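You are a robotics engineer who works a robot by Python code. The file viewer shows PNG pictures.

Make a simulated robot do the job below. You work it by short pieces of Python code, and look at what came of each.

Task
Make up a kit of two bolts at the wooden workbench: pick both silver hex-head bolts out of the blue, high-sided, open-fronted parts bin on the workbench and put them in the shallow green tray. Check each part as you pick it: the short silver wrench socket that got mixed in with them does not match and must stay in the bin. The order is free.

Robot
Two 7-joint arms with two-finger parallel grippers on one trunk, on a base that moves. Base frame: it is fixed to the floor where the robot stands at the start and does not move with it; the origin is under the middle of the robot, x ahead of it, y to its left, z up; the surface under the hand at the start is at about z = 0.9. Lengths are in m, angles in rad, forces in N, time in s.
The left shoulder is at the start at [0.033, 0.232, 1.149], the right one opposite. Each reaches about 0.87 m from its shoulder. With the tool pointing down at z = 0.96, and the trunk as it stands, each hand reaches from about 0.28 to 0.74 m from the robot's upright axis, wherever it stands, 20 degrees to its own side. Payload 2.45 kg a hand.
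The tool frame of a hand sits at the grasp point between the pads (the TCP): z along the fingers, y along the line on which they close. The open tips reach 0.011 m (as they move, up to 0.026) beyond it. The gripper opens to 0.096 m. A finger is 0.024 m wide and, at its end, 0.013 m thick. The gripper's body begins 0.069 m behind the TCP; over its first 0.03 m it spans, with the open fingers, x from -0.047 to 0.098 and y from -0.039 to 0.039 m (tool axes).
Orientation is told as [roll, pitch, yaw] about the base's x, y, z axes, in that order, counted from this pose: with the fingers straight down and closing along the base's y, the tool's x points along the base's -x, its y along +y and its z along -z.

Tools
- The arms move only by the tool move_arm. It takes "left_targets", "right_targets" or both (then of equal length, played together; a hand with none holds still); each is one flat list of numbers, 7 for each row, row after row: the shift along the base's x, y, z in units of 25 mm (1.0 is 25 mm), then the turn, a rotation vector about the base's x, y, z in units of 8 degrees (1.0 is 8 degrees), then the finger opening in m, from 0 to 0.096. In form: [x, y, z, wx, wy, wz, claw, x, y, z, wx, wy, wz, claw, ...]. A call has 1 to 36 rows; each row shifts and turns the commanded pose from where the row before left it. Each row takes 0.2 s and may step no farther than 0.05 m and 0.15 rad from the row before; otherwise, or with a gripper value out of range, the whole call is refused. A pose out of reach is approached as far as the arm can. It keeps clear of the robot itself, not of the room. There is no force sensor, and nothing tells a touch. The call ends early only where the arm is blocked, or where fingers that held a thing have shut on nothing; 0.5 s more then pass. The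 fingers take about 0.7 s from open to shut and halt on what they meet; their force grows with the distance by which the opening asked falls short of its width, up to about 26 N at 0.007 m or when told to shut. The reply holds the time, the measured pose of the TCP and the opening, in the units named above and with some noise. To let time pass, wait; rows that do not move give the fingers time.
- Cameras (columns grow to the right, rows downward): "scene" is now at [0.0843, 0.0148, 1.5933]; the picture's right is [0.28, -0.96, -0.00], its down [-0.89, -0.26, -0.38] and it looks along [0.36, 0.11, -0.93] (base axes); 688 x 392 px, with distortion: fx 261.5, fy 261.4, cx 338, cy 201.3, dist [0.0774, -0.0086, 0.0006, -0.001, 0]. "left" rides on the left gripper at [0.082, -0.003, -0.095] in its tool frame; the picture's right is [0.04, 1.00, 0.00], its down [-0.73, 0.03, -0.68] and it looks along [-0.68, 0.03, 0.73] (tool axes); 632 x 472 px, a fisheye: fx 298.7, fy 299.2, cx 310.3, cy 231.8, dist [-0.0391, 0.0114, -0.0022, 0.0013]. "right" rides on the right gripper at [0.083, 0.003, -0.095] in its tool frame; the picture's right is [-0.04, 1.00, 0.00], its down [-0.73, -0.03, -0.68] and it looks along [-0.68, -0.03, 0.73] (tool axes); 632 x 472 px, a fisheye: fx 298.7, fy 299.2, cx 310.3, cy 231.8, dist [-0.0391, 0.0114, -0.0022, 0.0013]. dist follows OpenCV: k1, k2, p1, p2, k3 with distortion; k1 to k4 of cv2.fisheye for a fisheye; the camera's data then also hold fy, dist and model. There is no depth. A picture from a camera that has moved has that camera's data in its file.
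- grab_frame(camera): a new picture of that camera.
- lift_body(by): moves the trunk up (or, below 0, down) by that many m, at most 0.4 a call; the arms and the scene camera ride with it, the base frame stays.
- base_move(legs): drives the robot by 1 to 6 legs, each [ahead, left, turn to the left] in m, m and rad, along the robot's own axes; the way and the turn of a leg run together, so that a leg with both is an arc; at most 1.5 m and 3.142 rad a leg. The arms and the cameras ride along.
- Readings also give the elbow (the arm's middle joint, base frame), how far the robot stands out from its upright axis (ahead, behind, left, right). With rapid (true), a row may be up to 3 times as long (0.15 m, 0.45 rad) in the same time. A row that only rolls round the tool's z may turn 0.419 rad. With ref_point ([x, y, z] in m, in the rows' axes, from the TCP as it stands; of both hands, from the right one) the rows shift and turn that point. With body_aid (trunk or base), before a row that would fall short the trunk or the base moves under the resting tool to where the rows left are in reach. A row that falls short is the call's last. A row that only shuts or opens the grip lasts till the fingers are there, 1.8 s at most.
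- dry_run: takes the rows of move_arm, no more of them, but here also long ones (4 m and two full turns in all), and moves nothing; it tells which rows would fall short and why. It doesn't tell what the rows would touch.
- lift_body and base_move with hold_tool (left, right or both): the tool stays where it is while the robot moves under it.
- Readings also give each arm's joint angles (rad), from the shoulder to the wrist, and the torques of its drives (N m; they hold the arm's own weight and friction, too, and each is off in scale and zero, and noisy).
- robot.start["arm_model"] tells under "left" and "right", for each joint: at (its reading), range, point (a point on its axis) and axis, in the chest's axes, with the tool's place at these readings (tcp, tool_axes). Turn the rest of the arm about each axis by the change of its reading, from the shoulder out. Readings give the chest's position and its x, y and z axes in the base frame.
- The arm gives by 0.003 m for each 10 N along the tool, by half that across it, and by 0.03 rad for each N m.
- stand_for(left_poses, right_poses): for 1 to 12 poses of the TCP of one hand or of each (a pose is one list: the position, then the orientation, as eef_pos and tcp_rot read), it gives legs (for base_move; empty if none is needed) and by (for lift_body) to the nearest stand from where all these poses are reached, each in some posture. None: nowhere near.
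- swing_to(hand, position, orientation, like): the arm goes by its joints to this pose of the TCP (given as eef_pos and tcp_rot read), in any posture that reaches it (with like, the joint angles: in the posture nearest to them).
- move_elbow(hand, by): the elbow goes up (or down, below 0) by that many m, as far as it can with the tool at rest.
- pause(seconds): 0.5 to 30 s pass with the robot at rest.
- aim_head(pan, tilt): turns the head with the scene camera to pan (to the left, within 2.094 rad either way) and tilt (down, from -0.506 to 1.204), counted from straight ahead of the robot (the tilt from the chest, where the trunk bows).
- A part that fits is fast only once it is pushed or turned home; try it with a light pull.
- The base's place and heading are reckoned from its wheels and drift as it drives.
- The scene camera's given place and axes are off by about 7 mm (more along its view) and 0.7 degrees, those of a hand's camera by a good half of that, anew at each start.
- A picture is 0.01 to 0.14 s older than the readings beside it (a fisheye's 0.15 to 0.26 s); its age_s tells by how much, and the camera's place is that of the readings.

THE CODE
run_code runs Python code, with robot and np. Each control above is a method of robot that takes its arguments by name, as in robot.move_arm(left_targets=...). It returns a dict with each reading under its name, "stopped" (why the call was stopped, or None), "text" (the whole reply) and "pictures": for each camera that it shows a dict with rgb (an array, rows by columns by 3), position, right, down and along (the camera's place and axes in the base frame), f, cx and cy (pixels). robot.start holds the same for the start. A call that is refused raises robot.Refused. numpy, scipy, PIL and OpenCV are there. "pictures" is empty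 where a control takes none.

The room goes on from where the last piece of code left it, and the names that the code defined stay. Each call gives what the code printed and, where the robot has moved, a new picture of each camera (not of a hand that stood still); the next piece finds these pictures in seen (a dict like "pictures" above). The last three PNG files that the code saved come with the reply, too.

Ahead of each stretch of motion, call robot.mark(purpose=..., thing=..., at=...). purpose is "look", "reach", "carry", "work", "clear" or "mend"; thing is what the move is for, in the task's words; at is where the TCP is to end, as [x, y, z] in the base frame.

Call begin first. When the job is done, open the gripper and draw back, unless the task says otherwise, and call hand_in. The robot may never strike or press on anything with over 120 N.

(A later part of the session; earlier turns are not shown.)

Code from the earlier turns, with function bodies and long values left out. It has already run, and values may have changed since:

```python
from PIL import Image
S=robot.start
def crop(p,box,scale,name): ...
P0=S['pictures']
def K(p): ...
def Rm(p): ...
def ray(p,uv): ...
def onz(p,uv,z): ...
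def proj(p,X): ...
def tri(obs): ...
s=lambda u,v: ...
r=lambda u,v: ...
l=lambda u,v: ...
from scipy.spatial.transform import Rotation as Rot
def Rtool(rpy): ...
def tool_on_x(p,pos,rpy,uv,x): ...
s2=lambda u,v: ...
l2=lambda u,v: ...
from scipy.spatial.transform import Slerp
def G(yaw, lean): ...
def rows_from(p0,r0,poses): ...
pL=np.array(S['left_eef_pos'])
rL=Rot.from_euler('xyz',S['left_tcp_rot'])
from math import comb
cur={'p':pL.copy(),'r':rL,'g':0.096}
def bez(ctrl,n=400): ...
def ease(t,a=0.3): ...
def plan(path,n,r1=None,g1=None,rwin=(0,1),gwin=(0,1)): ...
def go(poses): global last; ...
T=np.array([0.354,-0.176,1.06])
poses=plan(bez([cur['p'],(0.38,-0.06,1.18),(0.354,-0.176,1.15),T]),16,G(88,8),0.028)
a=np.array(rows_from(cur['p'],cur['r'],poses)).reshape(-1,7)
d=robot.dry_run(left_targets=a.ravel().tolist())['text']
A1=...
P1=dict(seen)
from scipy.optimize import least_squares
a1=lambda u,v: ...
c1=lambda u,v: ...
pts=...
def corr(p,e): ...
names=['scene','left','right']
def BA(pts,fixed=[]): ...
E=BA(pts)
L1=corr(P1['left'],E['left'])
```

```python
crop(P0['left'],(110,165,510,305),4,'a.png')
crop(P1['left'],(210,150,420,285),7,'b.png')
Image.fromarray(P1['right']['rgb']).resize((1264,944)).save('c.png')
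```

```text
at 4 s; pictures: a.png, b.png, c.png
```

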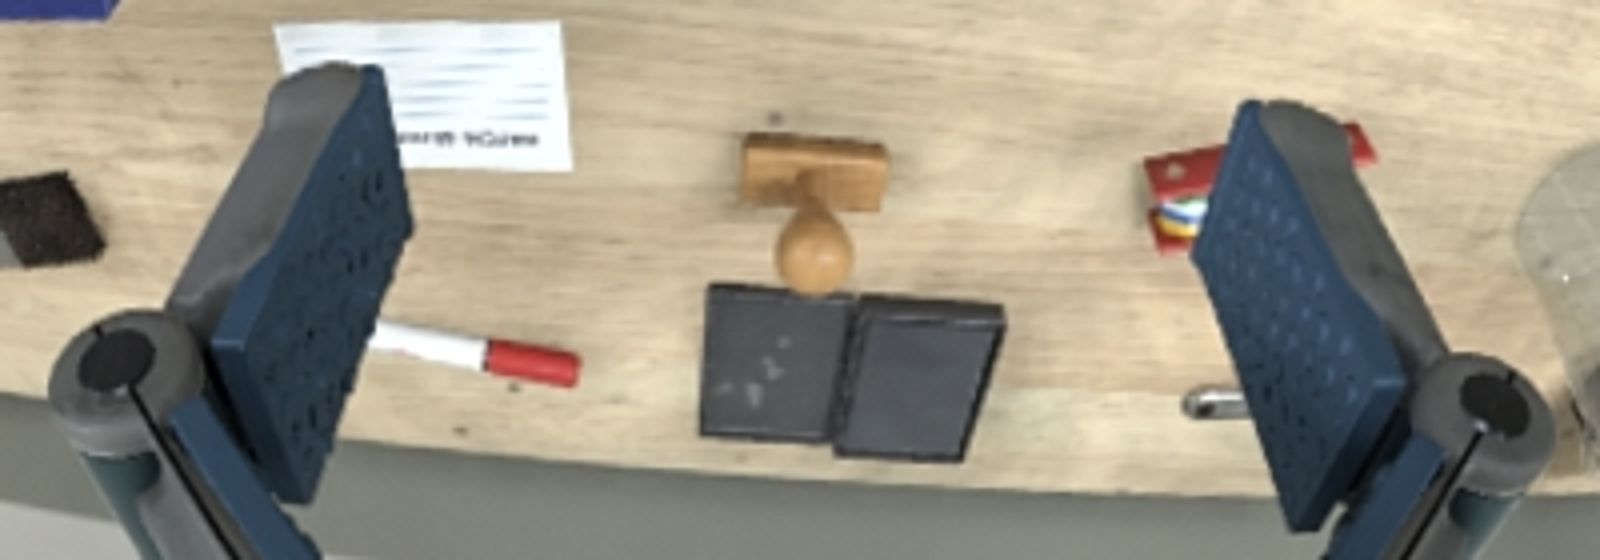

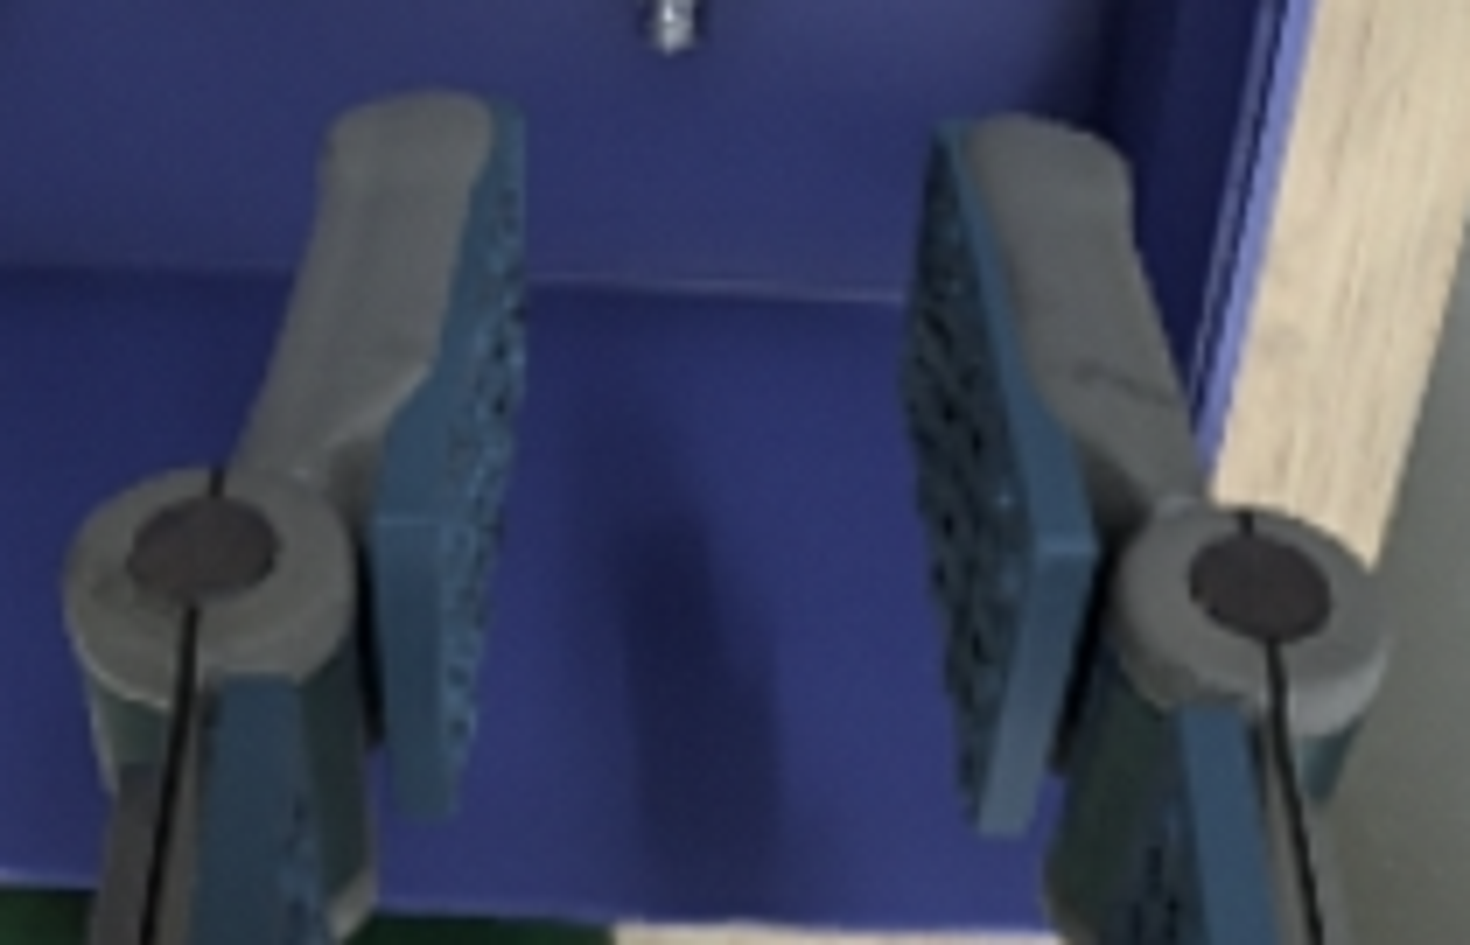

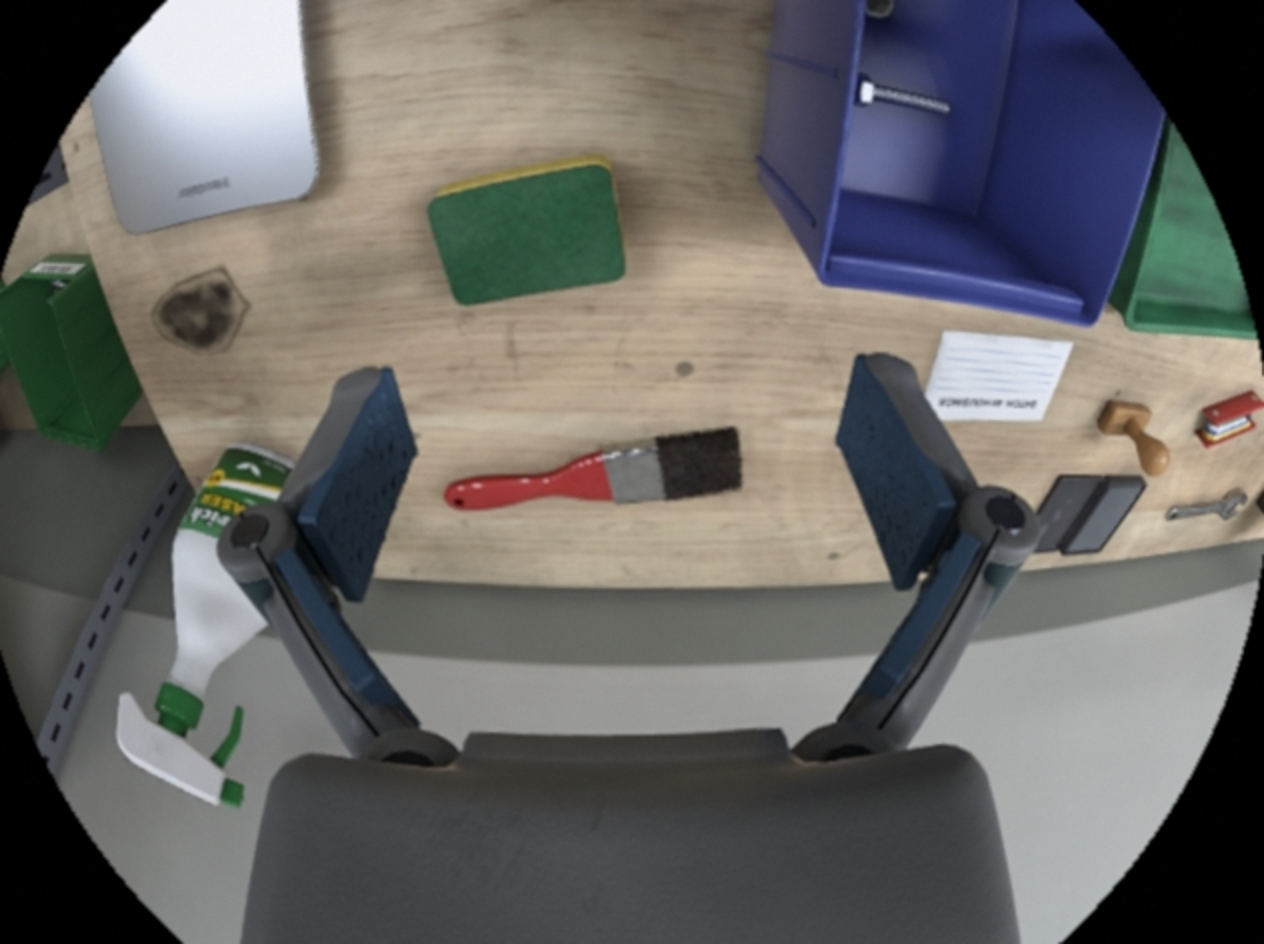

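```python
fo=lambda u,v:(110+(u+.5)/4-.5,165+(v+.5)/4-.5)
fn=lambda u,v:(210+(u+.5)/7-.5,150+(v+.5)/7-.5)
def intool(p,rd):
    R=Rtool(rd['left_tcp_rot']);q=dict(p);q['position']=R.T@(p['position']-np.array(rd['left_eef_pos']))
    q['right'],q['down'],q['along']=(R.T@Rm(p)).T;return q
CT=intool(P0['left'],S);print(CT['position'],intool(A1['pictures']['left'],A1)['position'])
# (state, sx, sy, tip?, uv)
pads=[(0,1,-1,1,fo(383,68)),(0,-1,-1,1,fo(414,232)),(0,1,-1,0,fo(246,345)),(0,-1,-1,0,fo(313,503)),
(0,1,1,1,fo(1241,102)),(0,-1,1,1,fo(1192,257)),(0,1,1,0,fo(1372,383)),(0,-1,1,0,fo(1291,531)),
(1,1,-1,1,fn(522,108)),(1,1,-1,0,fn(440,520)),(1,-1,-1,0,fn(452,820)),(1,1,1,1,fn(935,124)),(1,1,1,0,fn(1042,545)),(1,-1,1,0,fn(978,835))]
def BA(pts,show=None):
    keys=list(pts);q0=np.array([.011,.011,.042,.0105,.0248,.096,.0277]);qs=np.array([.002,.002,.01,.0007,.001,.0007,.0007])
    x0=np.r_[np.zeros(18),q0,np.concatenate([tri(pts[k])[0] for k in keys])]
    sig=np.r_[[.005,.005,.008],[.009]*3,[.003]*3,[.005]*3,[.003]*3,[.005]*3]
    def f(x):
        E={n:x[6*i:6*i+6] for i,n in enumerate(names)};q=x[18:25];res=[x[:18]/sig,(q-q0)/qs]
        for i,k in enumerate(keys):
            for p,uv in pts[k]: res.append((proj(corr(p,E[p['name']]),x[25+3*i:28+3*i])[0]-uv)/0.9)
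        c=corr(CT,E['left'])
        for st,sx,sy,tip,uv in pads: res.append((proj(c,[sx*q[0 if tip else 1],sy*q[5+st]/2,q[3+st]-(0 if tip else q[2])])[0]-uv)/0.7)
        return np.concatenate(res)
    o=least_squares(f,x0,loss='soft_l1',x_scale=0.01);C=np.sqrt(np.diag(np.linalg.inv(o.jac.T@o.jac)))
    print('rms',np.sqrt(np.mean(o.fun**2)));print(o.x[:18].reshape(3,6),o.x[18:25],o.fun[-28:].round(1))
    for i,k in enumerate(keys): print(k,o.x[25+3*i:28+3*i],C[25+3*i:28+3*i])
    return {n:o.x[6*i:6*i+6] for i,n in enumerate(names)}
E=BA(pts)
L1=corr(P1['left'],E['left'])
for k,o in {'R rim out':c1(840,47),'R rim in':c1(840,58),'R rim out far':c1(300,90),'L rim':c1(840,787),'L rim far':c1(400,752),'lip':c1(130,172),'lip2':c1(238,672)}.items(): print(k,onz(L1,o[1],1.025))
```

```text
Traceback (most recent call last):
  File "code9", line 7, in <module>
    CT=intool(P0['left'],S);print(CT['position'],intool(A1['pictures']['left'],A1)['position'])
                                                        ~~~~~~~~~~~~~~^^^^^^^^
KeyError: 'left'
at 4 s; pictures: none, as the robot has not moved
```

```python
CT=intool(P0['left'],S);print(CT['position'],intool(P1['left'],A1)['position'])
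pads=[(0,1,-1,1,fo(383,68)),(0,-1,-1,1,fo(414,232)),(0,1,-1,0,fo(246,345)),(0,-1,-1,0,fo(313,503)),
(0,1,1,1,fo(1241,102)),(0,-1,1,1,fo(1192,257)),(0,1,1,0,fo(1372,383)),(0,-1,1,0,fo(1291,531)),
(1,1,-1,1,fn(522,108)),(1,1,-1,0,fn(440,520)),(1,-1,-1,0,fn(452,820)),(1,1,1,1,fn(935,124)),(1,1,1,0,fn(1042,545)),(1,-1,1,0,fn(978,835))]
def BA(pts,show=None):
    keys=list(pts);q0=np.array([.011,.011,.042,.0105,.0248,.096,.0277]);qs=np.array([.002,.002,.01,.0007,.001,.0007,.0007])
    x0=np.r_[np.zeros(18),q0,np.concatenate([tri(pts[k])[0] for k in keys])]
    sig=np.r_[[.005,.005,.008],[.009]*3,[.003]*3,[.005]*3,[.003]*3,[.005]*3]
    def f(x):
        E={n:x[6*i:6*i+6] for i,n in enumerate(names)};q=x[18:25];res=[x[:18]/sig,(q-q0)/qs]
        for i,k in enumerate(keys):
            for p,uv in pts[k]: res.append((proj(corr(p,E[p['name']]),x[25+3*i:28+3*i])[0]-uv)/0.9)
        c=corr(CT,E['left'])
        for st,sx,sy,tip,uv in pads: res.append((proj(c,[sx*q[0 if tip else 1],sy*q[5+st]/2,q[3+st]-(0 if tip else q[2])])[0]-uv)/0.7)
        return np.concatenate(res)
    o=least_squares(f,x0,loss='soft_l1',x_scale=0.01);C=np.sqrt(np.diag(np.linalg.inv(o.jac.T@o.jac)))
    print('rms',np.sqrt(np.mean(o.fun**2)));print(o.x[:18].reshape(3,6),o.x[18:25],o.fun[-28:].round(1))
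    for i,k in enumerate(keys): print(k,o.x[25+3*i:28+3*i],C[25+3*i:28+3*i])
    return {n:o.x[6*i:6*i+6] for i,n in enumerate(names)}
E=BA(pts)
L1=corr(P1['left'],E['left'])
for k,o in {'R rim out':c1(840,47),'R rim in':c1(840,58),'R rim out far':c1(300,90),'L rim':c1(840,787),'L rim far':c1(400,752),'lip':c1(130,172),'lip2':c1(238,672)}.items(): print(k,onz(L1,o[1],1.025))
for i in range(4):
    f_=robot.grab_frame(camera='left');print(f_.get('left_eef_pos'),f_['pictures']['left']['position'],f_['pictures']['left']['along'])
# hand outline from the scene picture
SC=corr(P1['scene'],E['scene'])
b1=lambda u,v:(410+(u+.5)/6-.5,110+(v+.5)/6-.5)
def tool_on_y(uv,y):
    o,d=ray(SC,uv);R=Rtool(A1['left_tcp_rot']);o=R.T@(o-A1['left_eef_pos']);d=R.T@d;return o+d*(y-o[1])/d[1]
for k,(uv,y) in {'cam low':((700,562),.013),'cam in':((662,530),.013),'cam out':((785,548),.013),'bump low':((185,495),.018),'bump top':((203,455),.018),'tip a':((210,660),.02),'tip b':((280,680),.02),'body a':((238,568),.039),'body b':((402,605),.039)}.items(): print(k,tool_on_y(b1(*uv),y))
```

```text
[ 0.0816 -0.005  -0.0956] [ 0.0834 -0.005  -0.0952]
rms 0.781365892322951
[[-0.0024 -0.0007 -0.0118 -0.0001  0.0033 -0.0107]
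 [ 0.0002  0.0005  0.0021  0.0021  0.0012 -0.0036]
 [-0.0021 -0.0009  0.0072 -0.0035  0.0001 -0.0003]] [0.0115 0.0112 0.0415 0.0101 0.0251 0.0956 0.0298] [-1.7 -0.5 -1.3 -1.7  1.7  0.1  1.   0.8  2.6  0.1  2.2 -0.4 -0.1 -0.5
 -1.2  0.5 -3.4 -0.6  0.1  0.9  1.  -0.3  4.5  0.1 -1.8  0.2 -1.  -0.1]
back-left top [ 0.5263 -0.1139  1.0221] [0.001  0.0009 0.0017]
back-right top [ 0.519  -0.2604  1.0201] [0.0014 0.0008 0.002 ]
front-right top [ 0.2881 -0.2472  1.0239] [0.0015 0.0008 0.0032]
floor back right [ 0.5125 -0.2537  0.9023] [0.0018 0.001  0.0035]
floor back left [ 0.5201 -0.1198  0.904 ] [0.0027 0.0028 0.0053]
floor front right [ 0.2948 -0.2411  0.9039] [0.0012 0.0011 0.0031]
far bolt head [ 0.4552 -0.2082  0.9167] [0.0011 0.0008 0.0026]
far bolt tip [ 0.4561 -0.1545  0.9101] [0.0013 0.0014 0.0036]
near bolt head [ 0.3556 -0.2021  0.9177] [0.0008 0.0008 0.0026]
near bolt tip [ 0.3578 -0.1489  0.9107] [0.0009 0.0015 0.0042]
socket top [ 0.4053 -0.2102  0.9293] [0.0007 0.0007 0.0024]
knotA [ 0.6441 -0.2975  0.8933] [0.0053 0.0013 0.0062]
knotB [ 0.2646 -0.1912  0.8988] [0.0017 0.0012 0.0044]
knot [0.346  0.1495 0.8995] [0.0016 0.002  0.0089]
knot2 [ 0.5387 -0.094   0.9017] [0.0045 0.0038 0.0091]
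knot3 [ 0.4183 -0.0844  0.9017] [0.002  0.0029 0.0072]
tfl [0.5482 0.2544 0.939 ] [0.0107 0.0089 0.0201]
tfr [0.5604 0.0159 0.9467] [0.0072 0.0026 0.0123]
tnr [0.3672 0.0019 0.9384] [0.0014 0.0019 0.0071]
tnl [0.3501 0.2411 0.9355] [0.0017 0.0038 0.0088]
tfloor [0.5529 0.0253 0.9088] [0.0072 0.0025 0.0138]
R rim out [ 0.355  -0.2521  1.025 ]
R rim in [ 0.355  -0.2503  1.025 ]
R rim out far [ 0.4462 -0.257   1.025 ]
L rim [ 0.3536 -0.106   1.025 ]
L rim far [ 0.4571 -0.1121  1.025 ]
lip [ 0.4905 -0.2522  1.025 ]
lip2 [ 0.4981 -0.1343  1.025 ]
None [ 0.3551 -0.245   1.1673] [-0.0062  0.5706 -0.8213]
None [ 0.3551 -0.245   1.1673] [-0.0062  0.5706 -0.8213]
None [ 0.3551 -0.245   1.1673] [-0.0062  0.5706 -0.8213]
None [ 0.3551 -0.245   1.1673] [-0.0062  0.5706 -0.8213]
cam low [ 0.087  0.013 -0.103]
cam in [ 0.0721  0.013  -0.1161]
cam out [ 0.0991  0.013  -0.1198]
bump low [-0.0466  0.018  -0.0856]
bump top [-0.0472  0.018  -0.1127]
tip a [-0.0117  0.02    0.0343]
tip b [0.0138 0.02   0.0366]
body a [-0.0271  0.039  -0.0853]
body b [ 0.0192  0.039  -0.086 ]
at 4 s; pictures: none, as the robot has not moved
```

```python
robot.mark(purpose='reach',thing='near silver hex-head bolt in the blue parts bin',at=[0.3563,-0.179,0.932])
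A2=go(plan(bez([cur['p'],(0.3563,-0.179,1.02),(0.3563,-0.179,0.948)]),7))
```

```text
t: 6.1
left_eef_pos: [0.3563, -0.1778, 0.9491]
left_tcp_rot: [-0.002, 0.138, 1.536]
left_finger_gap: 0.0275
left_joint angles: [2.058, -0.162, -1.934, 1.644, -1.155, 1.004, 0.035]
left_joint torques: [16.42, 5.21, 8.01, -2.53, -0.13, -0.17, 0.13]
left_elbow: [0.3442, 0.1486, 1.275]
right_eef_pos: [0.5045, -0.3322, 1.1253]
right_tcp_rot: [0.004, 0.002, -0.002]
right_finger_gap: 0.096
right_joint angles: [1.799, 0.915, -1.255, 1.564, -1.464, 2.016, -2.45]
right_joint torques: [18.09, -0.93, 7.12, -0.07, -0.03, 0.09, 0.03]
right_elbow: [0.2607, -0.4873, 1.1979]
left joints allow a turn about the tool's z of: [2.967, -2.618]
trunk travel left (down, up): [-0.318, 0.249]
robot x, y, heading: [-0.0004, 0.0007, 0.003]
stands out: [0.559, 0.276, 0.293, 0.566]
chest position: [0.0173, -0.0045, 1.1493]
chest axes: [[0.9978, 0.0002, -0.0668], [0.0, 1.0, 0.0032], [0.0668, -0.0031, 0.9978]]
head pan, tilt: [0.284, 1.182]
cmd [ 0.3563 -0.179   0.948 ] [0.     0.1396 1.5359]
at 6 s; pictures: scene, left
```

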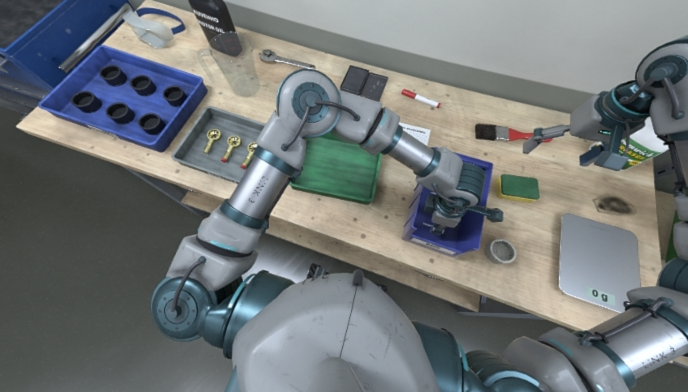

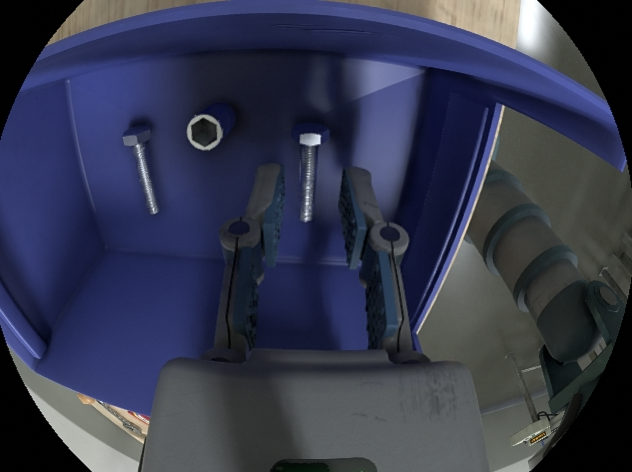

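```python
P2=dict(seen)
for k in P2:P2[k]['name']=k
crop(P2['left'],(100,90,360,270),5,'a.png')
crop(P2['scene'],(390,140,530,270),7,'b.png')
print(P2['left']['position'],intool(P2['left'],A2)['position'])
```

```text
[ 0.3566 -0.2482  1.0545] [ 0.0842 -0.0029 -0.0947]
at 6 s; pictures: a.png, b.png
```

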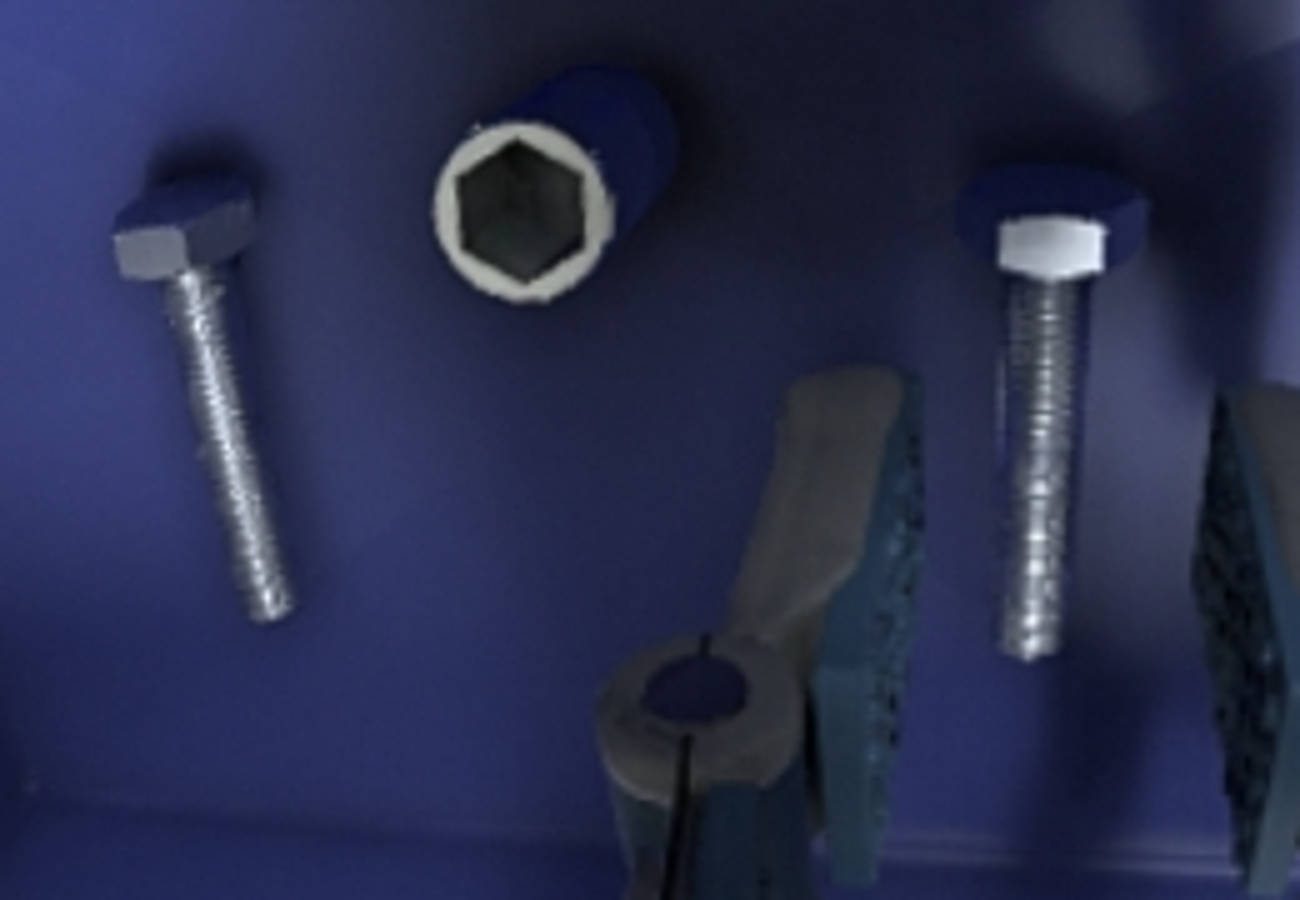

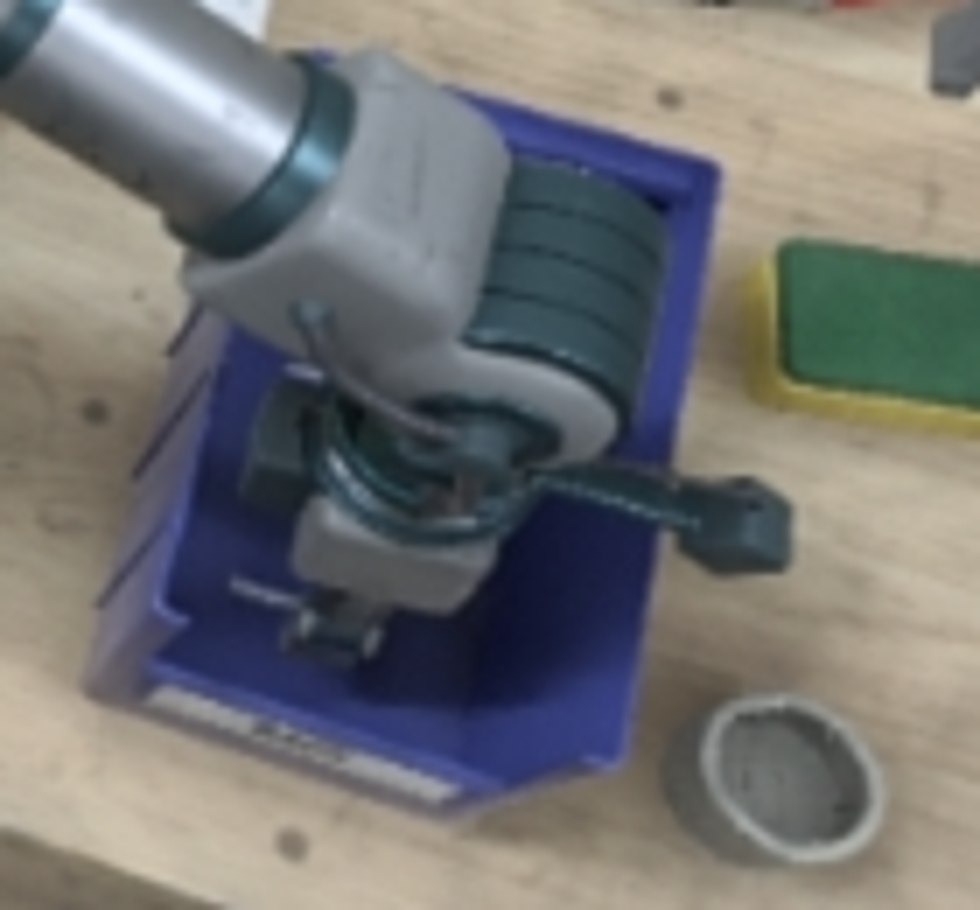

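```python
a2=lambda u,v:(P2['left'],(100+(u+.5)/5-.5,90+(v+.5)/5-.5))
new={'far bolt head':a2(151,253),'far bolt tip':a2(272,620),'near bolt head':a2(1052,247),'near bolt tip':a2(1029,658),'socket top':a2(521,212),'floor back right':(P2['left'],(68,80.5)),'floor back left':a2(32,785),'floor front right':(P2['left'],(427,69))}
for k,o in new.items():
    print(k,*tri([(corr(p,E['left']),uv) for p,uv in (pts[k][-1],o)])); pts[k].append(o)
E=BA(pts)
L2=corr(P2['left'],E['left']);L1=corr(P1['left'],E['left'])
for z in (1.02,1.025): print(onz(L2,(316,2),z),onz(L1,c1(840,47)[1],z))
```

```text
far bolt head [ 0.4624 -0.2065  0.9021] [0.0007, 0.0007]
far bolt tip [ 0.4646 -0.1483  0.8908] [0.0009, 0.0009]
near bolt head [ 0.3558 -0.1979  0.8927] [0.0, 0.0]
near bolt tip [ 0.3582 -0.1402  0.8874] [0.0001, 0.0001]
socket top [ 0.4101 -0.2082  0.9089] [0.0006, 0.0006]
floor back right [ 0.5208 -0.2551  0.8879] [0.0009, 0.0009]
floor back left [ 0.5337 -0.1111  0.8834] [0.0011, 0.0011]
floor front right [ 0.291  -0.2421  0.8885] [0.0011, 0.0011]
rms 0.9489886864262824
[[-0.0045  0.0008 -0.0164 -0.0039  0.0007 -0.0175]
 [-0.0012  0.002   0.0029  0.0146  0.0134 -0.0031]
 [-0.0027 -0.0005  0.0076 -0.0072 -0.0029 -0.0112]] [0.0114 0.011  0.0417 0.0102 0.0252 0.0948 0.0297] [-1.8 -0.8 -2.2 -1.5  1.7  0.2  0.   1.4  0.9  0.1  0.5 -0.2 -0.  -0.8
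 -1.   0.2 -4.1 -0.5  0.5  0.8  0.6 -0.3  3.6  0.4 -1.2  0.1 -0.8 -0.2]
back-left top [ 0.5272 -0.112   1.0175] [0.0011 0.001  0.0019]
back-right top [ 0.5225 -0.2601  1.0149] [0.0014 0.0009 0.0022]
front-right top [ 0.2864 -0.2479  1.0213] [0.0016 0.001  0.0034]
floor back right [ 0.5155 -0.2548  0.8921] [0.0019 0.0008 0.0026]
floor back left [ 0.5256 -0.1154  0.8881] [0.0025 0.002  0.004 ]
floor front right [ 0.2931 -0.2438  0.8959] [0.0012 0.0009 0.0026]
far bolt head [ 0.4565 -0.2087  0.909 ] [0.001  0.0008 0.0021]
far bolt tip [ 0.4578 -0.1536  0.899 ] [0.0013 0.0014 0.0029]
near bolt head [ 0.3551 -0.2032  0.9104] [0.0006 0.0008 0.0024]
near bolt tip [ 0.3571 -0.148   0.8987] [0.0006 0.0026 0.0044]
socket top [ 0.4055 -0.2113  0.9213] [0.0007 0.0008 0.0022]
knotA [ 0.6533 -0.2991  0.8816] [0.0058 0.0014 0.0064]
knotB [ 0.2613 -0.1925  0.8944] [0.0019 0.0014 0.0052]
knot [0.3417 0.1526 0.8945] [0.0017 0.0019 0.0091]
knot2 [ 0.5374 -0.0912  0.8967] [0.0046 0.0038 0.0094]
knot3 [ 0.4165 -0.0828  0.8971] [0.002  0.0029 0.0073]
tfl [0.5491 0.2625 0.9281] [0.0103 0.0089 0.0198]
tfr [0.5575 0.0196 0.9449] [0.0073 0.0025 0.0126]
tnr [0.3649 0.003  0.9341] [0.0014 0.0018 0.007 ]
tnl [0.3455 0.2459 0.93  ] [0.0018 0.0038 0.0089]
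tfloor [0.5499 0.029  0.9064] [0.0071 0.0023 0.0138]
[ 0.3569 -0.2513  1.02  ] [ 0.355  -0.2526  1.02  ]
[ 0.357  -0.2503  1.025 ] [ 0.355  -0.2522  1.025 ]
at 6 s; pictures: none, as the robot has not moved
```

```python
import time
time.sleep(1.0)
f_=robot.grab_frame(camera='left');print(f_['text']);N=f_['pictures']['left'];N['name']='left'
print(N['position'],N['along'],N['age_s'],P2['left']['position'],P2['left']['along'],P2['left']['age_s'])
crop(N,(100,90,360,270),5,'a.png')
Image.fromarray(np.clip(N['rgb'].astype(float)*1.6,0,255).astype(np.uint8)).resize((1264,944),Image.BICUBIC).save('b.png')
```

```text
taken
[ 0.3566 -0.2482  1.0545] [-0.0059  0.5715 -0.8206] 0.245 [ 0.3566 -0.2482  1.0545] [-0.0059  0.5715 -0.8206] 0.245
at 6 s; pictures: a.png, b.png
```

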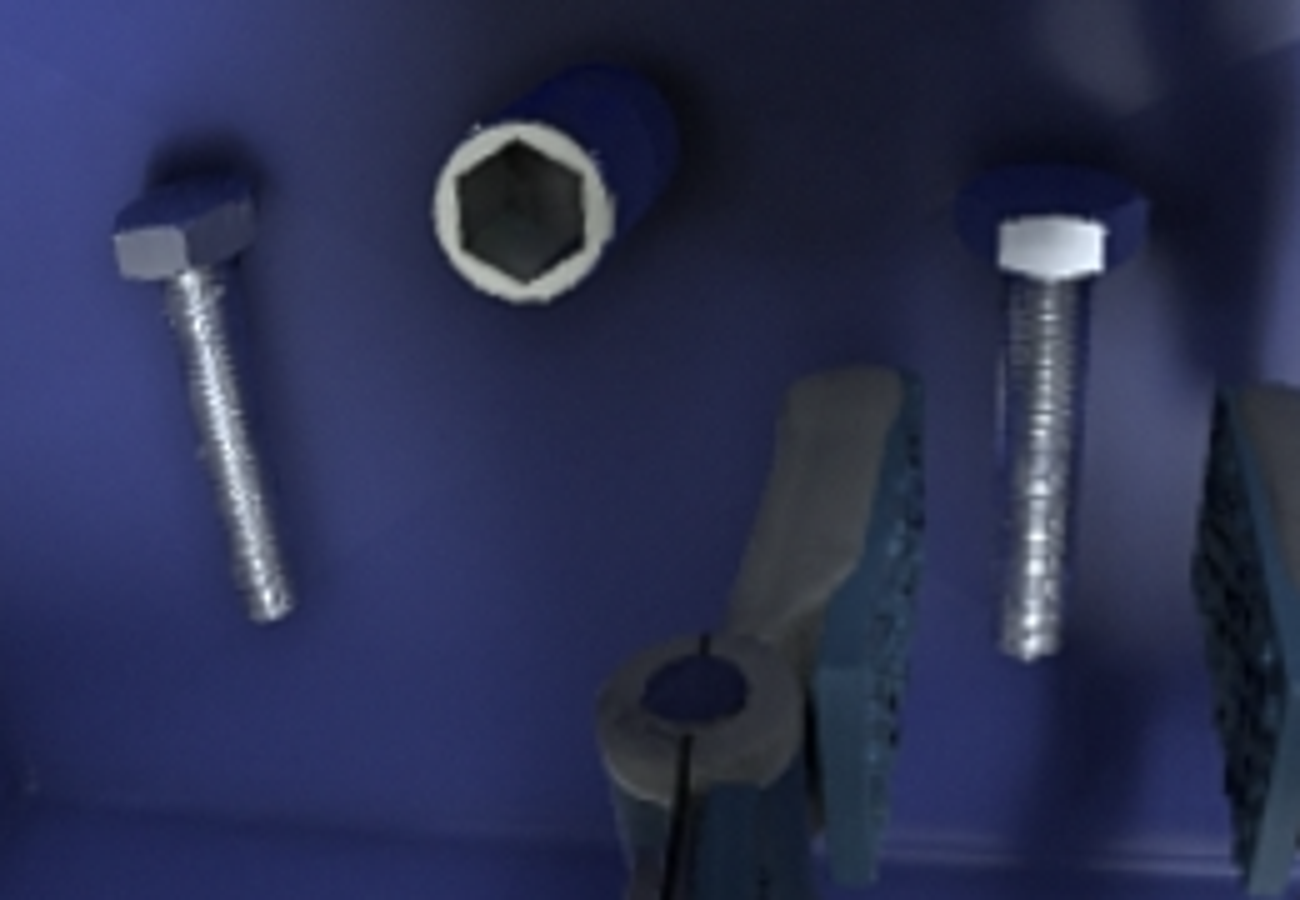

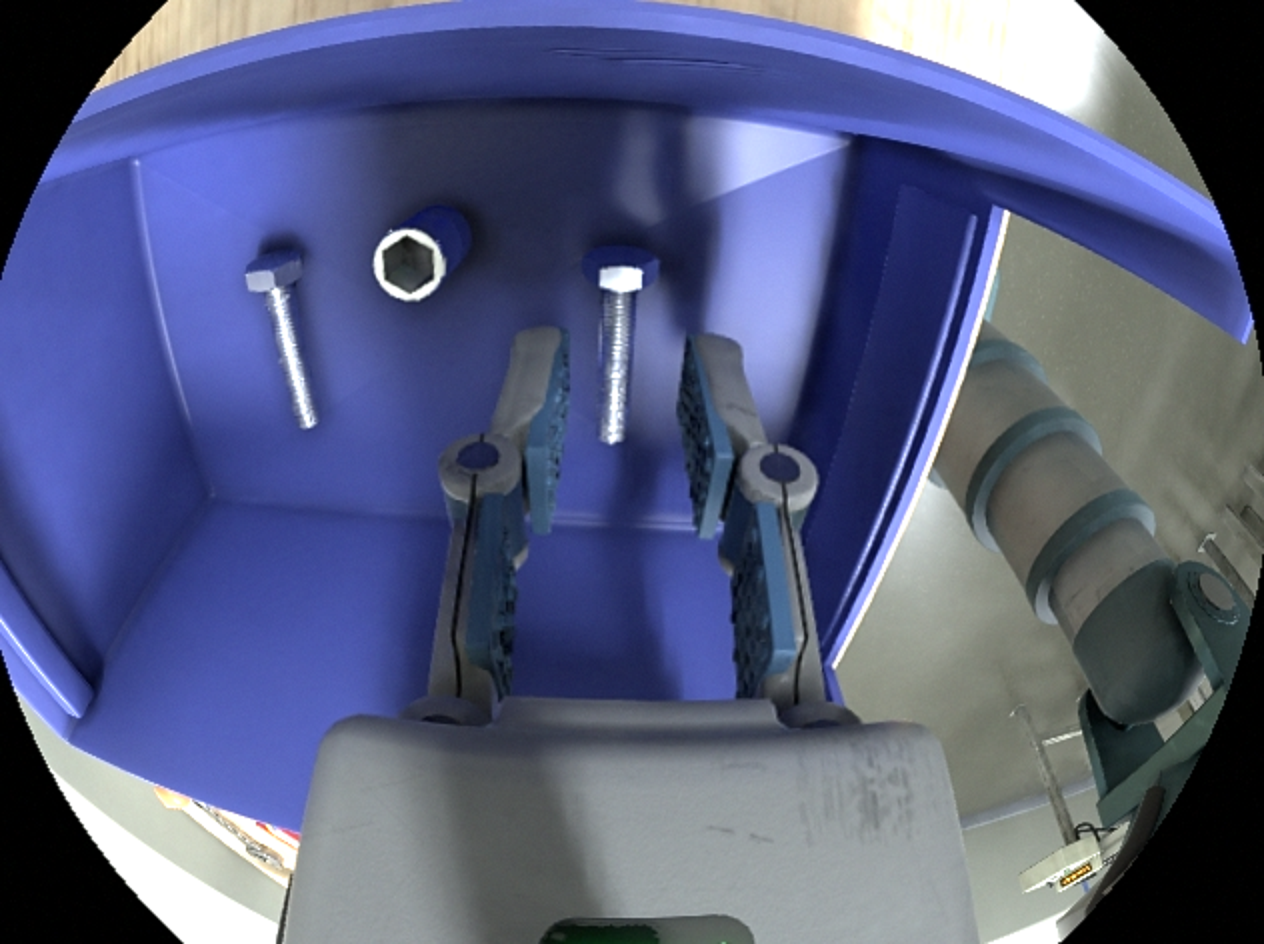

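```python
A2=robot.pause(seconds=0.5);print(A2['left_eef_pos'],A2['left_tcp_rot'],A2['left_joint torques'])
N=robot.grab_frame(camera='left')['pictures']['left'];N['name']='left';P2['left']=N
print(N['position'],N['along'],N['age_s'])
crop(N,(100,90,360,270),5,'a.png')
Image.fromarray(np.clip(N['rgb'].astype(float)*1.6,0,255).astype(np.uint8)).resize((1264,944),Image.BICUBIC).save('b.png')
```

```text
[0.3552, -0.1775, 0.9507] [-0.002, 0.139, 1.534] [15.87, 5.13, 8.51, -2.36, 0.0, -0.12, 0.16]
[ 0.3565 -0.2486  1.0555] [-0.0072  0.5701 -0.8216] 0.223
at 7 s; pictures: scene, a.png, b.png
```

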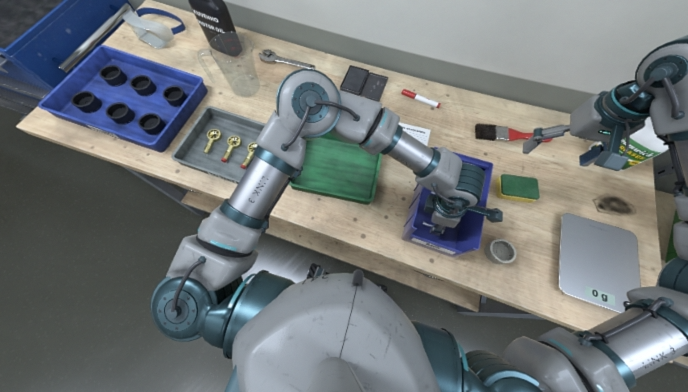

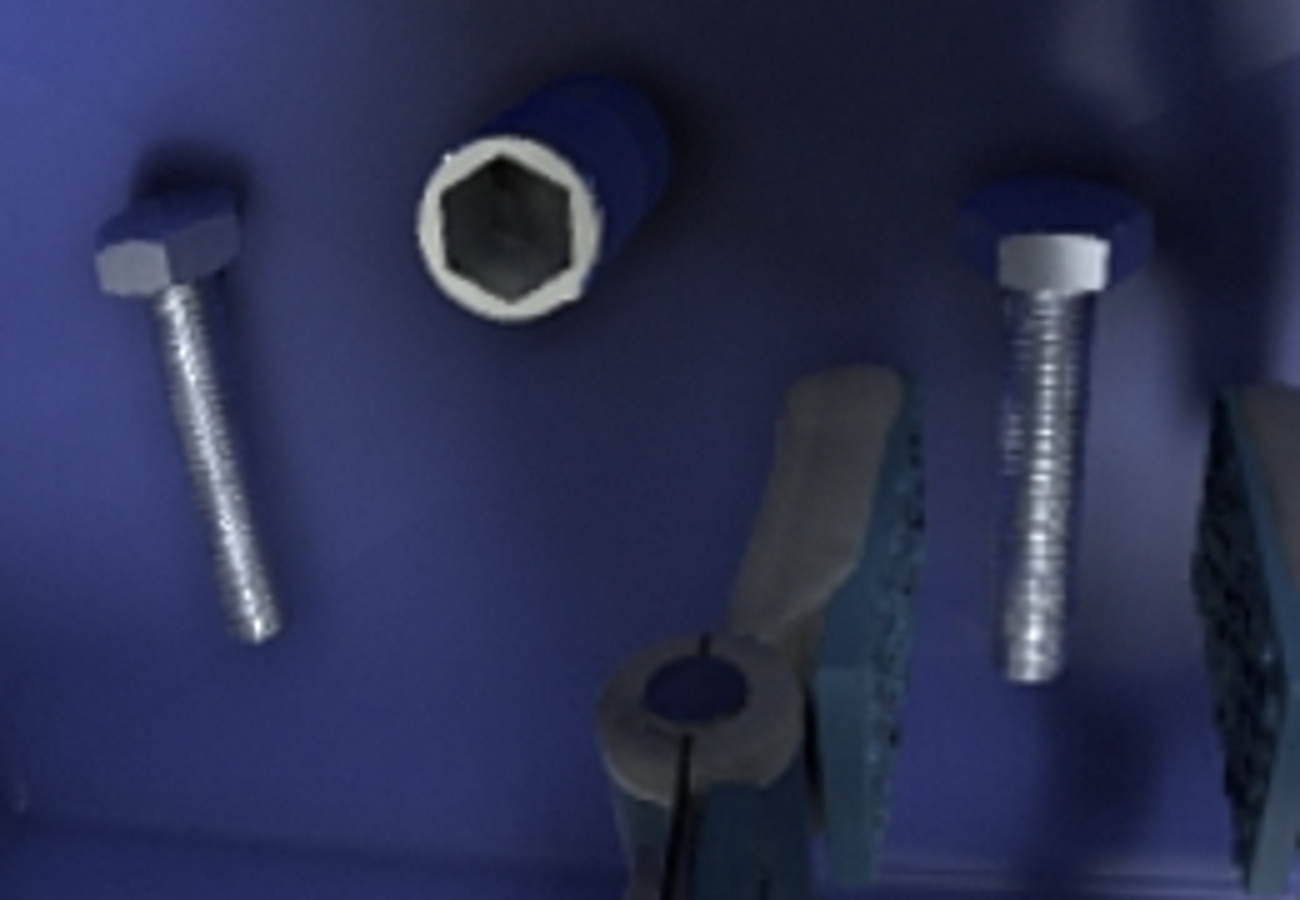

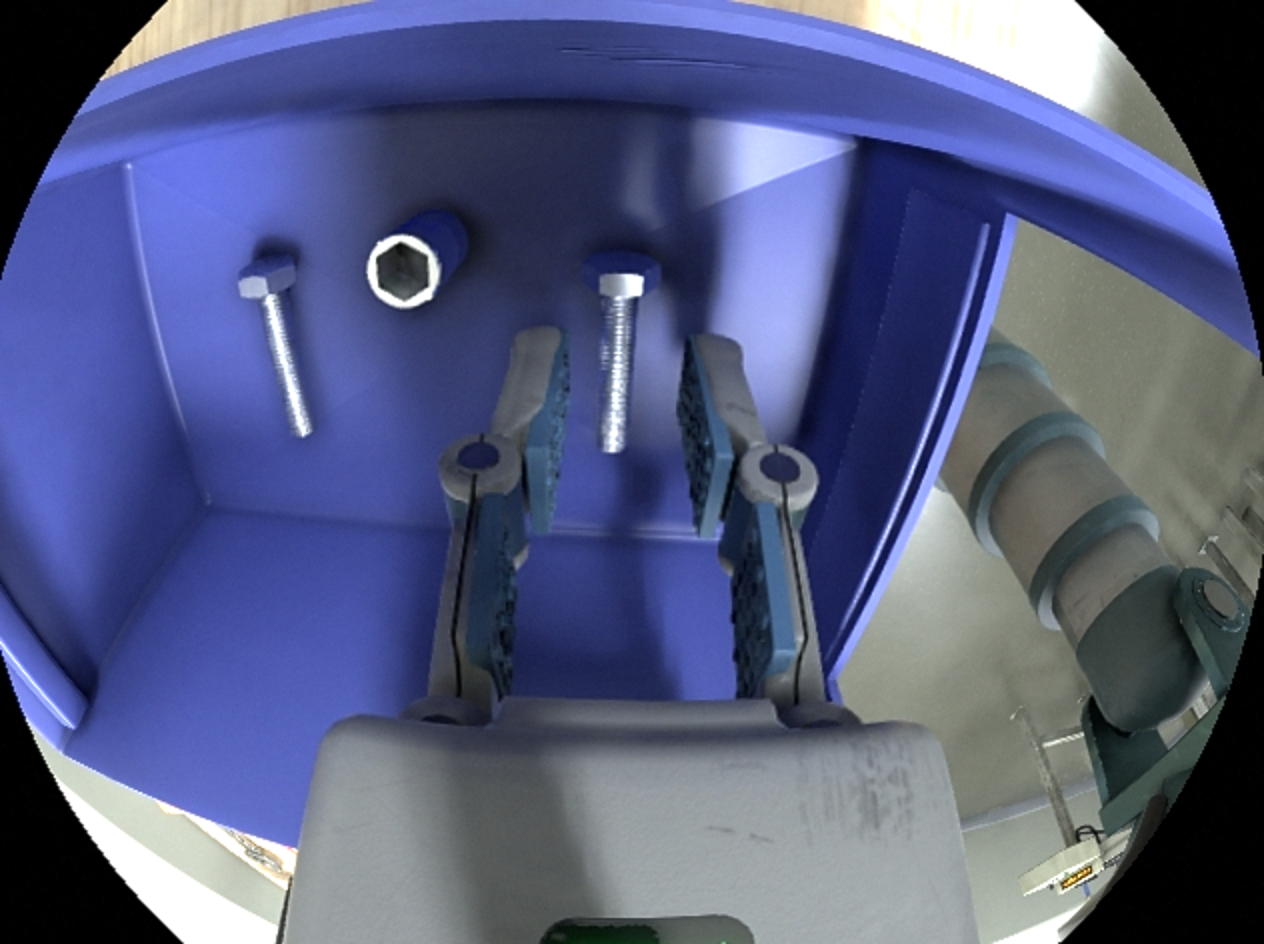

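```python
new={'far bolt head':a2(133,267),'far bolt tip':a2(259,641),'near bolt head':a2(1054,263),'near bolt tip':a2(1031,683),'socket top':a2(507,228),'floor back right':(N,(64,82.3)),'floor back left':a2(20,803),'floor front right':(N,(430,70.5))}
for k,o in new.items(): pts[k][-1]=o
pts['back-left top'].append((N,(31,374.5)))
def BA2(pts,views):
    keys=list(pts);q0=np.array([.011,.011,.042,.0105,.0248,.096,.0277]);qs=np.array([.002,.002,.01,.0007,.001,.001,.003])
    nv=len(views);o0=25+6*nv
    vs=np.concatenate([v[1] for v in views])
    x0=np.r_[np.zeros(18),q0,np.zeros(6*nv),np.concatenate([tri(pts[k])[0] for k in keys])]
    sig=np.r_[[.005,.005,.008],[.009]*3,[.003]*3,[.005]*3,[.003]*3,[.005]*3]
    def cams(x):
        E={n:x[6*i:6*i+6] for i,n in enumerate(names)};out={}
        for j,(p,_) in enumerate(views):
            e=x[25+6*j:31+6*j];c=corr(p,E[p['name']]+np.r_[0,0,0,e[3:]]);c['position']=c['position']+e[:3];out[id(p)]=c
        return E,out
    def f(x):
        E,cs=cams(x);q=x[18:25];res=[x[:18]/sig,(q-q0)/qs,x[25:o0]/vs]
        for i,k in enumerate(keys):
            for p,uv in pts[k]: res.append((proj(cs[id(p)],x[o0+3*i:o0+3+3*i])[0]-uv)/0.8)
        c=corr(CT,E['left'])
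        for st,sx,sy,tip,uv in pads: res.append((proj(c,[sx*q[0 if tip else 1],sy*q[5+st]/2,q[3+st]-(0 if tip else q[2])])[0]-uv)/1.2)
        return np.concatenate(res)
    o=least_squares(f,x0,loss='soft_l1',x_scale=0.01,max_nfev=40);C=np.sqrt(np.diag(np.linalg.inv(o.jac.T@o.jac)))
    print('rms',np.sqrt(np.mean(o.fun**2)));print(o.x[:18].reshape(3,6),o.x[18:25]);print(o.x[25:o0].reshape(-1,6))
    for i,k in enumerate(keys): print(k,o.x[o0+3*i:o0+3+3*i],C[o0+3*i:o0+3+3*i])
    return cams(o.x)
CT['position']=np.array([0.0823,-0.003,-0.095])
sm=[.0006]*3+[.001]*3
E,CS=BA2(pts,[(P0['scene'],sm),(P0['left'],sm),(P0['right'],sm),(P1['left'],[.002,.003,.005,.005,.005,.005]),(N,sm)])
```

```text
rms 0.5378682243139827
[[-0.0016 -0.0013 -0.011   0.0005  0.005  -0.0094]
 [-0.0018  0.0011  0.0015 -0.0002  0.0014 -0.003 ]
 [-0.003  -0.0008  0.0092 -0.0034 -0.0009  0.0004]] [0.0115 0.0113 0.0416 0.0102 0.0252 0.0959 0.0299]
[[-0.      0.      0.      0.      0.0001 -0.0001]
 [ 0.0001  0.     -0.0001 -0.0001  0.0001 -0.0001]
 [ 0.0001 -0.0001 -0.0001 -0.0001 -0.      0.    ]
 [ 0.0002 -0.0017 -0.001   0.0022  0.0017  0.0025]
 [-0.0002  0.0001  0.0002 -0.0002 -0.     -0.    ]]
back-left top [ 0.5278 -0.1159  1.0211] [0.0013 0.0012 0.0017]
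back-right top [ 0.5197 -0.2621  1.0204] [0.0015 0.0011 0.002 ]
front-right top [ 0.2895 -0.2486  1.0233] [0.0015 0.0012 0.0032]
floor back right [ 0.5131 -0.2552  0.903 ] [0.0018 0.001  0.0025]
floor back left [ 0.522  -0.1217  0.9028] [0.002  0.0018 0.0029]
floor front right [ 0.2961 -0.2428  0.9044] [0.0012 0.001  0.0025]
far bolt head [ 0.4565 -0.2099  0.9185] [0.0011 0.0009 0.0022]
far bolt tip [ 0.4575 -0.1565  0.9105] [0.0012 0.0013 0.0025]
near bolt head [ 0.357  -0.2035  0.9184] [0.0007 0.0009 0.0022]
near bolt tip [ 0.3593 -0.1505  0.9108] [0.0008 0.0015 0.0026]
socket top [ 0.4067 -0.212   0.9292] [0.0009 0.0009 0.0022]
knotA [ 0.6443 -0.2992  0.8935] [0.0047 0.0015 0.0054]
knotB [ 0.266  -0.1925  0.8988] [0.0016 0.0014 0.0041]
knot [0.3472 0.1477 0.9011] [0.0016 0.0019 0.0082]
knot2 [ 0.5399 -0.0958  0.9024] [0.0042 0.0035 0.0082]
knot3 [ 0.4194 -0.0859  0.9027] [0.0019 0.0027 0.0065]
tfl [0.5486 0.2519 0.9417] [0.0098 0.008  0.018 ]
tfr [0.5619 0.014  0.9471] [0.0066 0.0025 0.0111]
tnr [0.3683 0.0003 0.9397] [0.0014 0.0019 0.0065]
tnl [0.3513 0.2389 0.9374] [0.0017 0.0035 0.0082]
tfloor [0.5545 0.0234 0.909 ] [0.0066 0.0023 0.0125]
at 7 s; pictures: none, as the robot has not moved
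```

```python
T=np.array([0.3573,-0.180,0.931])
robot.mark(purpose='reach',thing='near silver hex-head bolt in the blue parts bin',at=T.tolist())
A3=go(plan(bez([cur['p'],T]),3)+[(T,cur['r'],0.0)])
```

```text
t: 8.3
left_eef_pos: [0.3558, -0.1801, 0.9327]
left_tcp_rot: [0.0, 0.138, 1.536]
left_finger_gap: 0.0101
left_joint angles: [2.039, -0.182, -1.969, 1.634, -1.166, 0.97, 0.035]
left_joint torques: [15.38, 4.46, 8.19, -2.35, -0.02, -0.07, 0.14]
left_elbow: [0.3435, 0.1436, 1.2695]
right_eef_pos: [0.5045, -0.3322, 1.1253]
right_tcp_rot: [0.004, 0.002, -0.002]
right_finger_gap: 0.096
right_joint angles: [1.798, 0.915, -1.255, 1.566, -1.466, 2.014, -2.45]
right_joint torques: [17.88, -1.32, 7.83, 0.06, -0.02, 0.08, 0.05]
right_elbow: [0.2634, -0.4836, 1.1962]
left joints allow a turn about the tool's z of: [2.967, -2.443]
trunk travel left (down, up): [-0.318, 0.249]
robot x, y, heading: [-0.0004, 0.0007, 0.003]
stands out: [0.559, 0.276, 0.294, 0.566]
chest position: [0.0172, -0.0044, 1.15]
chest axes: [[0.9978, 0.0002, -0.0662], [0.0, 1.0, 0.0031], [0.0662, -0.0031, 0.9978]]
head pan, tilt: [0.284, 1.182]
cmd [ 0.3573 -0.18    0.931 ] [0.     0.1396 1.5359]
at 8 s; pictures: scene, left
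```

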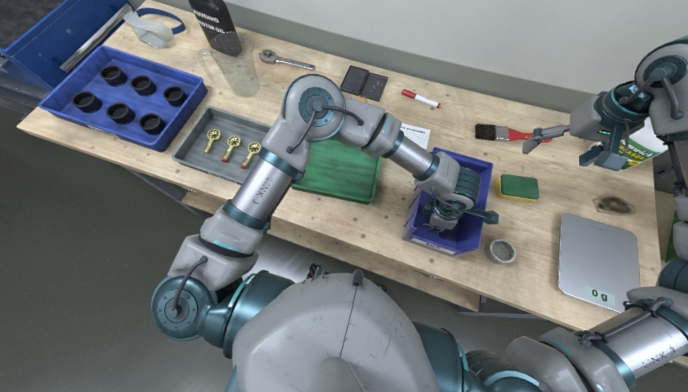

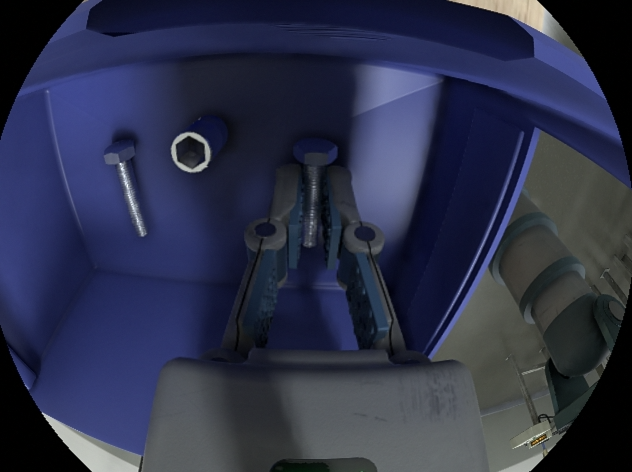

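```python
p=cur['p'];T=np.array([0.42,0.12,0.962])
up=np.array([p[0],p[1],1.03])
path=np.vstack([bez([p,up],100)[:-1],bez([up,(p[0],p[1],1.135),(0.39,-0.04,1.13),(0.42,0.12,1.10),T])])
poses=plan(path,20)
for q in poses: print(q[0])
d=robot.dry_run(left_targets=rows_from(cur['p'],cur['r'],poses))['text'];print(d)
if d.startswith('every row'):
    robot.mark(purpose='carry',thing='first silver hex-head bolt, to the green tray',at=[0.42,0.12,0.933])
    A4=go(poses)
```

```text
[ 0.3573 -0.18    0.9341]
[ 0.3573 -0.18    0.9435]
[ 0.3573 -0.18    0.9592]
[ 0.3573 -0.18    0.9812]
[ 0.3573 -0.18    1.0094]
[ 0.3575 -0.179   1.0438]
[ 0.3609 -0.1641  1.0776]
[ 0.3676 -0.1342  1.0989]
[ 0.3754 -0.0987  1.1082]
[ 0.3832 -0.062   1.1098]
[ 0.3909 -0.0254  1.1056]
[0.3983 0.0102 1.0963]
[0.4051 0.0442 1.0817]
[0.4112 0.0748 1.0609]
[0.4157 0.0978 1.0357]
[0.4183 0.1111 1.011 ]
[0.4195 0.1173 0.99  ]
[0.4199 0.1195 0.9745]
[0.42   0.12   0.9651]
[0.42  0.12  0.962]
every row is in reach
t: 12.7
left_eef_pos: [0.4184, 0.1199, 0.9633]
left_tcp_rot: [0.0, 0.138, 1.534]
left_finger_gap: 0.0095
left_joint angles: [2.049, 0.705, -2.0, 2.065, -1.312, 1.164, -0.36]
left_joint torques: [15.54, -1.54, 9.01, -0.89, -0.08, -0.2, 0.13]
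left_elbow: [0.2954, 0.4338, 1.251]
right_eef_pos: [0.5045, -0.3319, 1.1254]
right_tcp_rot: [0.004, 0.002, -0.002]
right_finger_gap: 0.096
right_joint angles: [1.796, 0.92, -1.255, 1.564, -1.466, 2.012, -2.456]
right_joint torques: [17.33, -1.38, 7.42, 0.04, -0.01, 0.07, 0.02]
right_elbow: [0.2626, -0.4845, 1.1944]
left joints allow a turn about the tool's z of: [2.618, -3.665]
trunk travel left (down, up): [-0.318, 0.249]
robot x, y, heading: [-0.0004, 0.0007, 0.003]
stands out: [0.559, 0.276, 0.508, 0.564]
chest position: [0.0175, -0.0007, 1.1497]
chest axes: [[0.9978, 0.0001, -0.0661], [0.0, 1.0, 0.0008], [0.0661, -0.0008, 0.9978]]
head pan, tilt: [0.284, 1.182]
cmd [0.42  0.12  0.962] [0.     0.1396 1.5359]
at 13 s; pictures: scene, left
```

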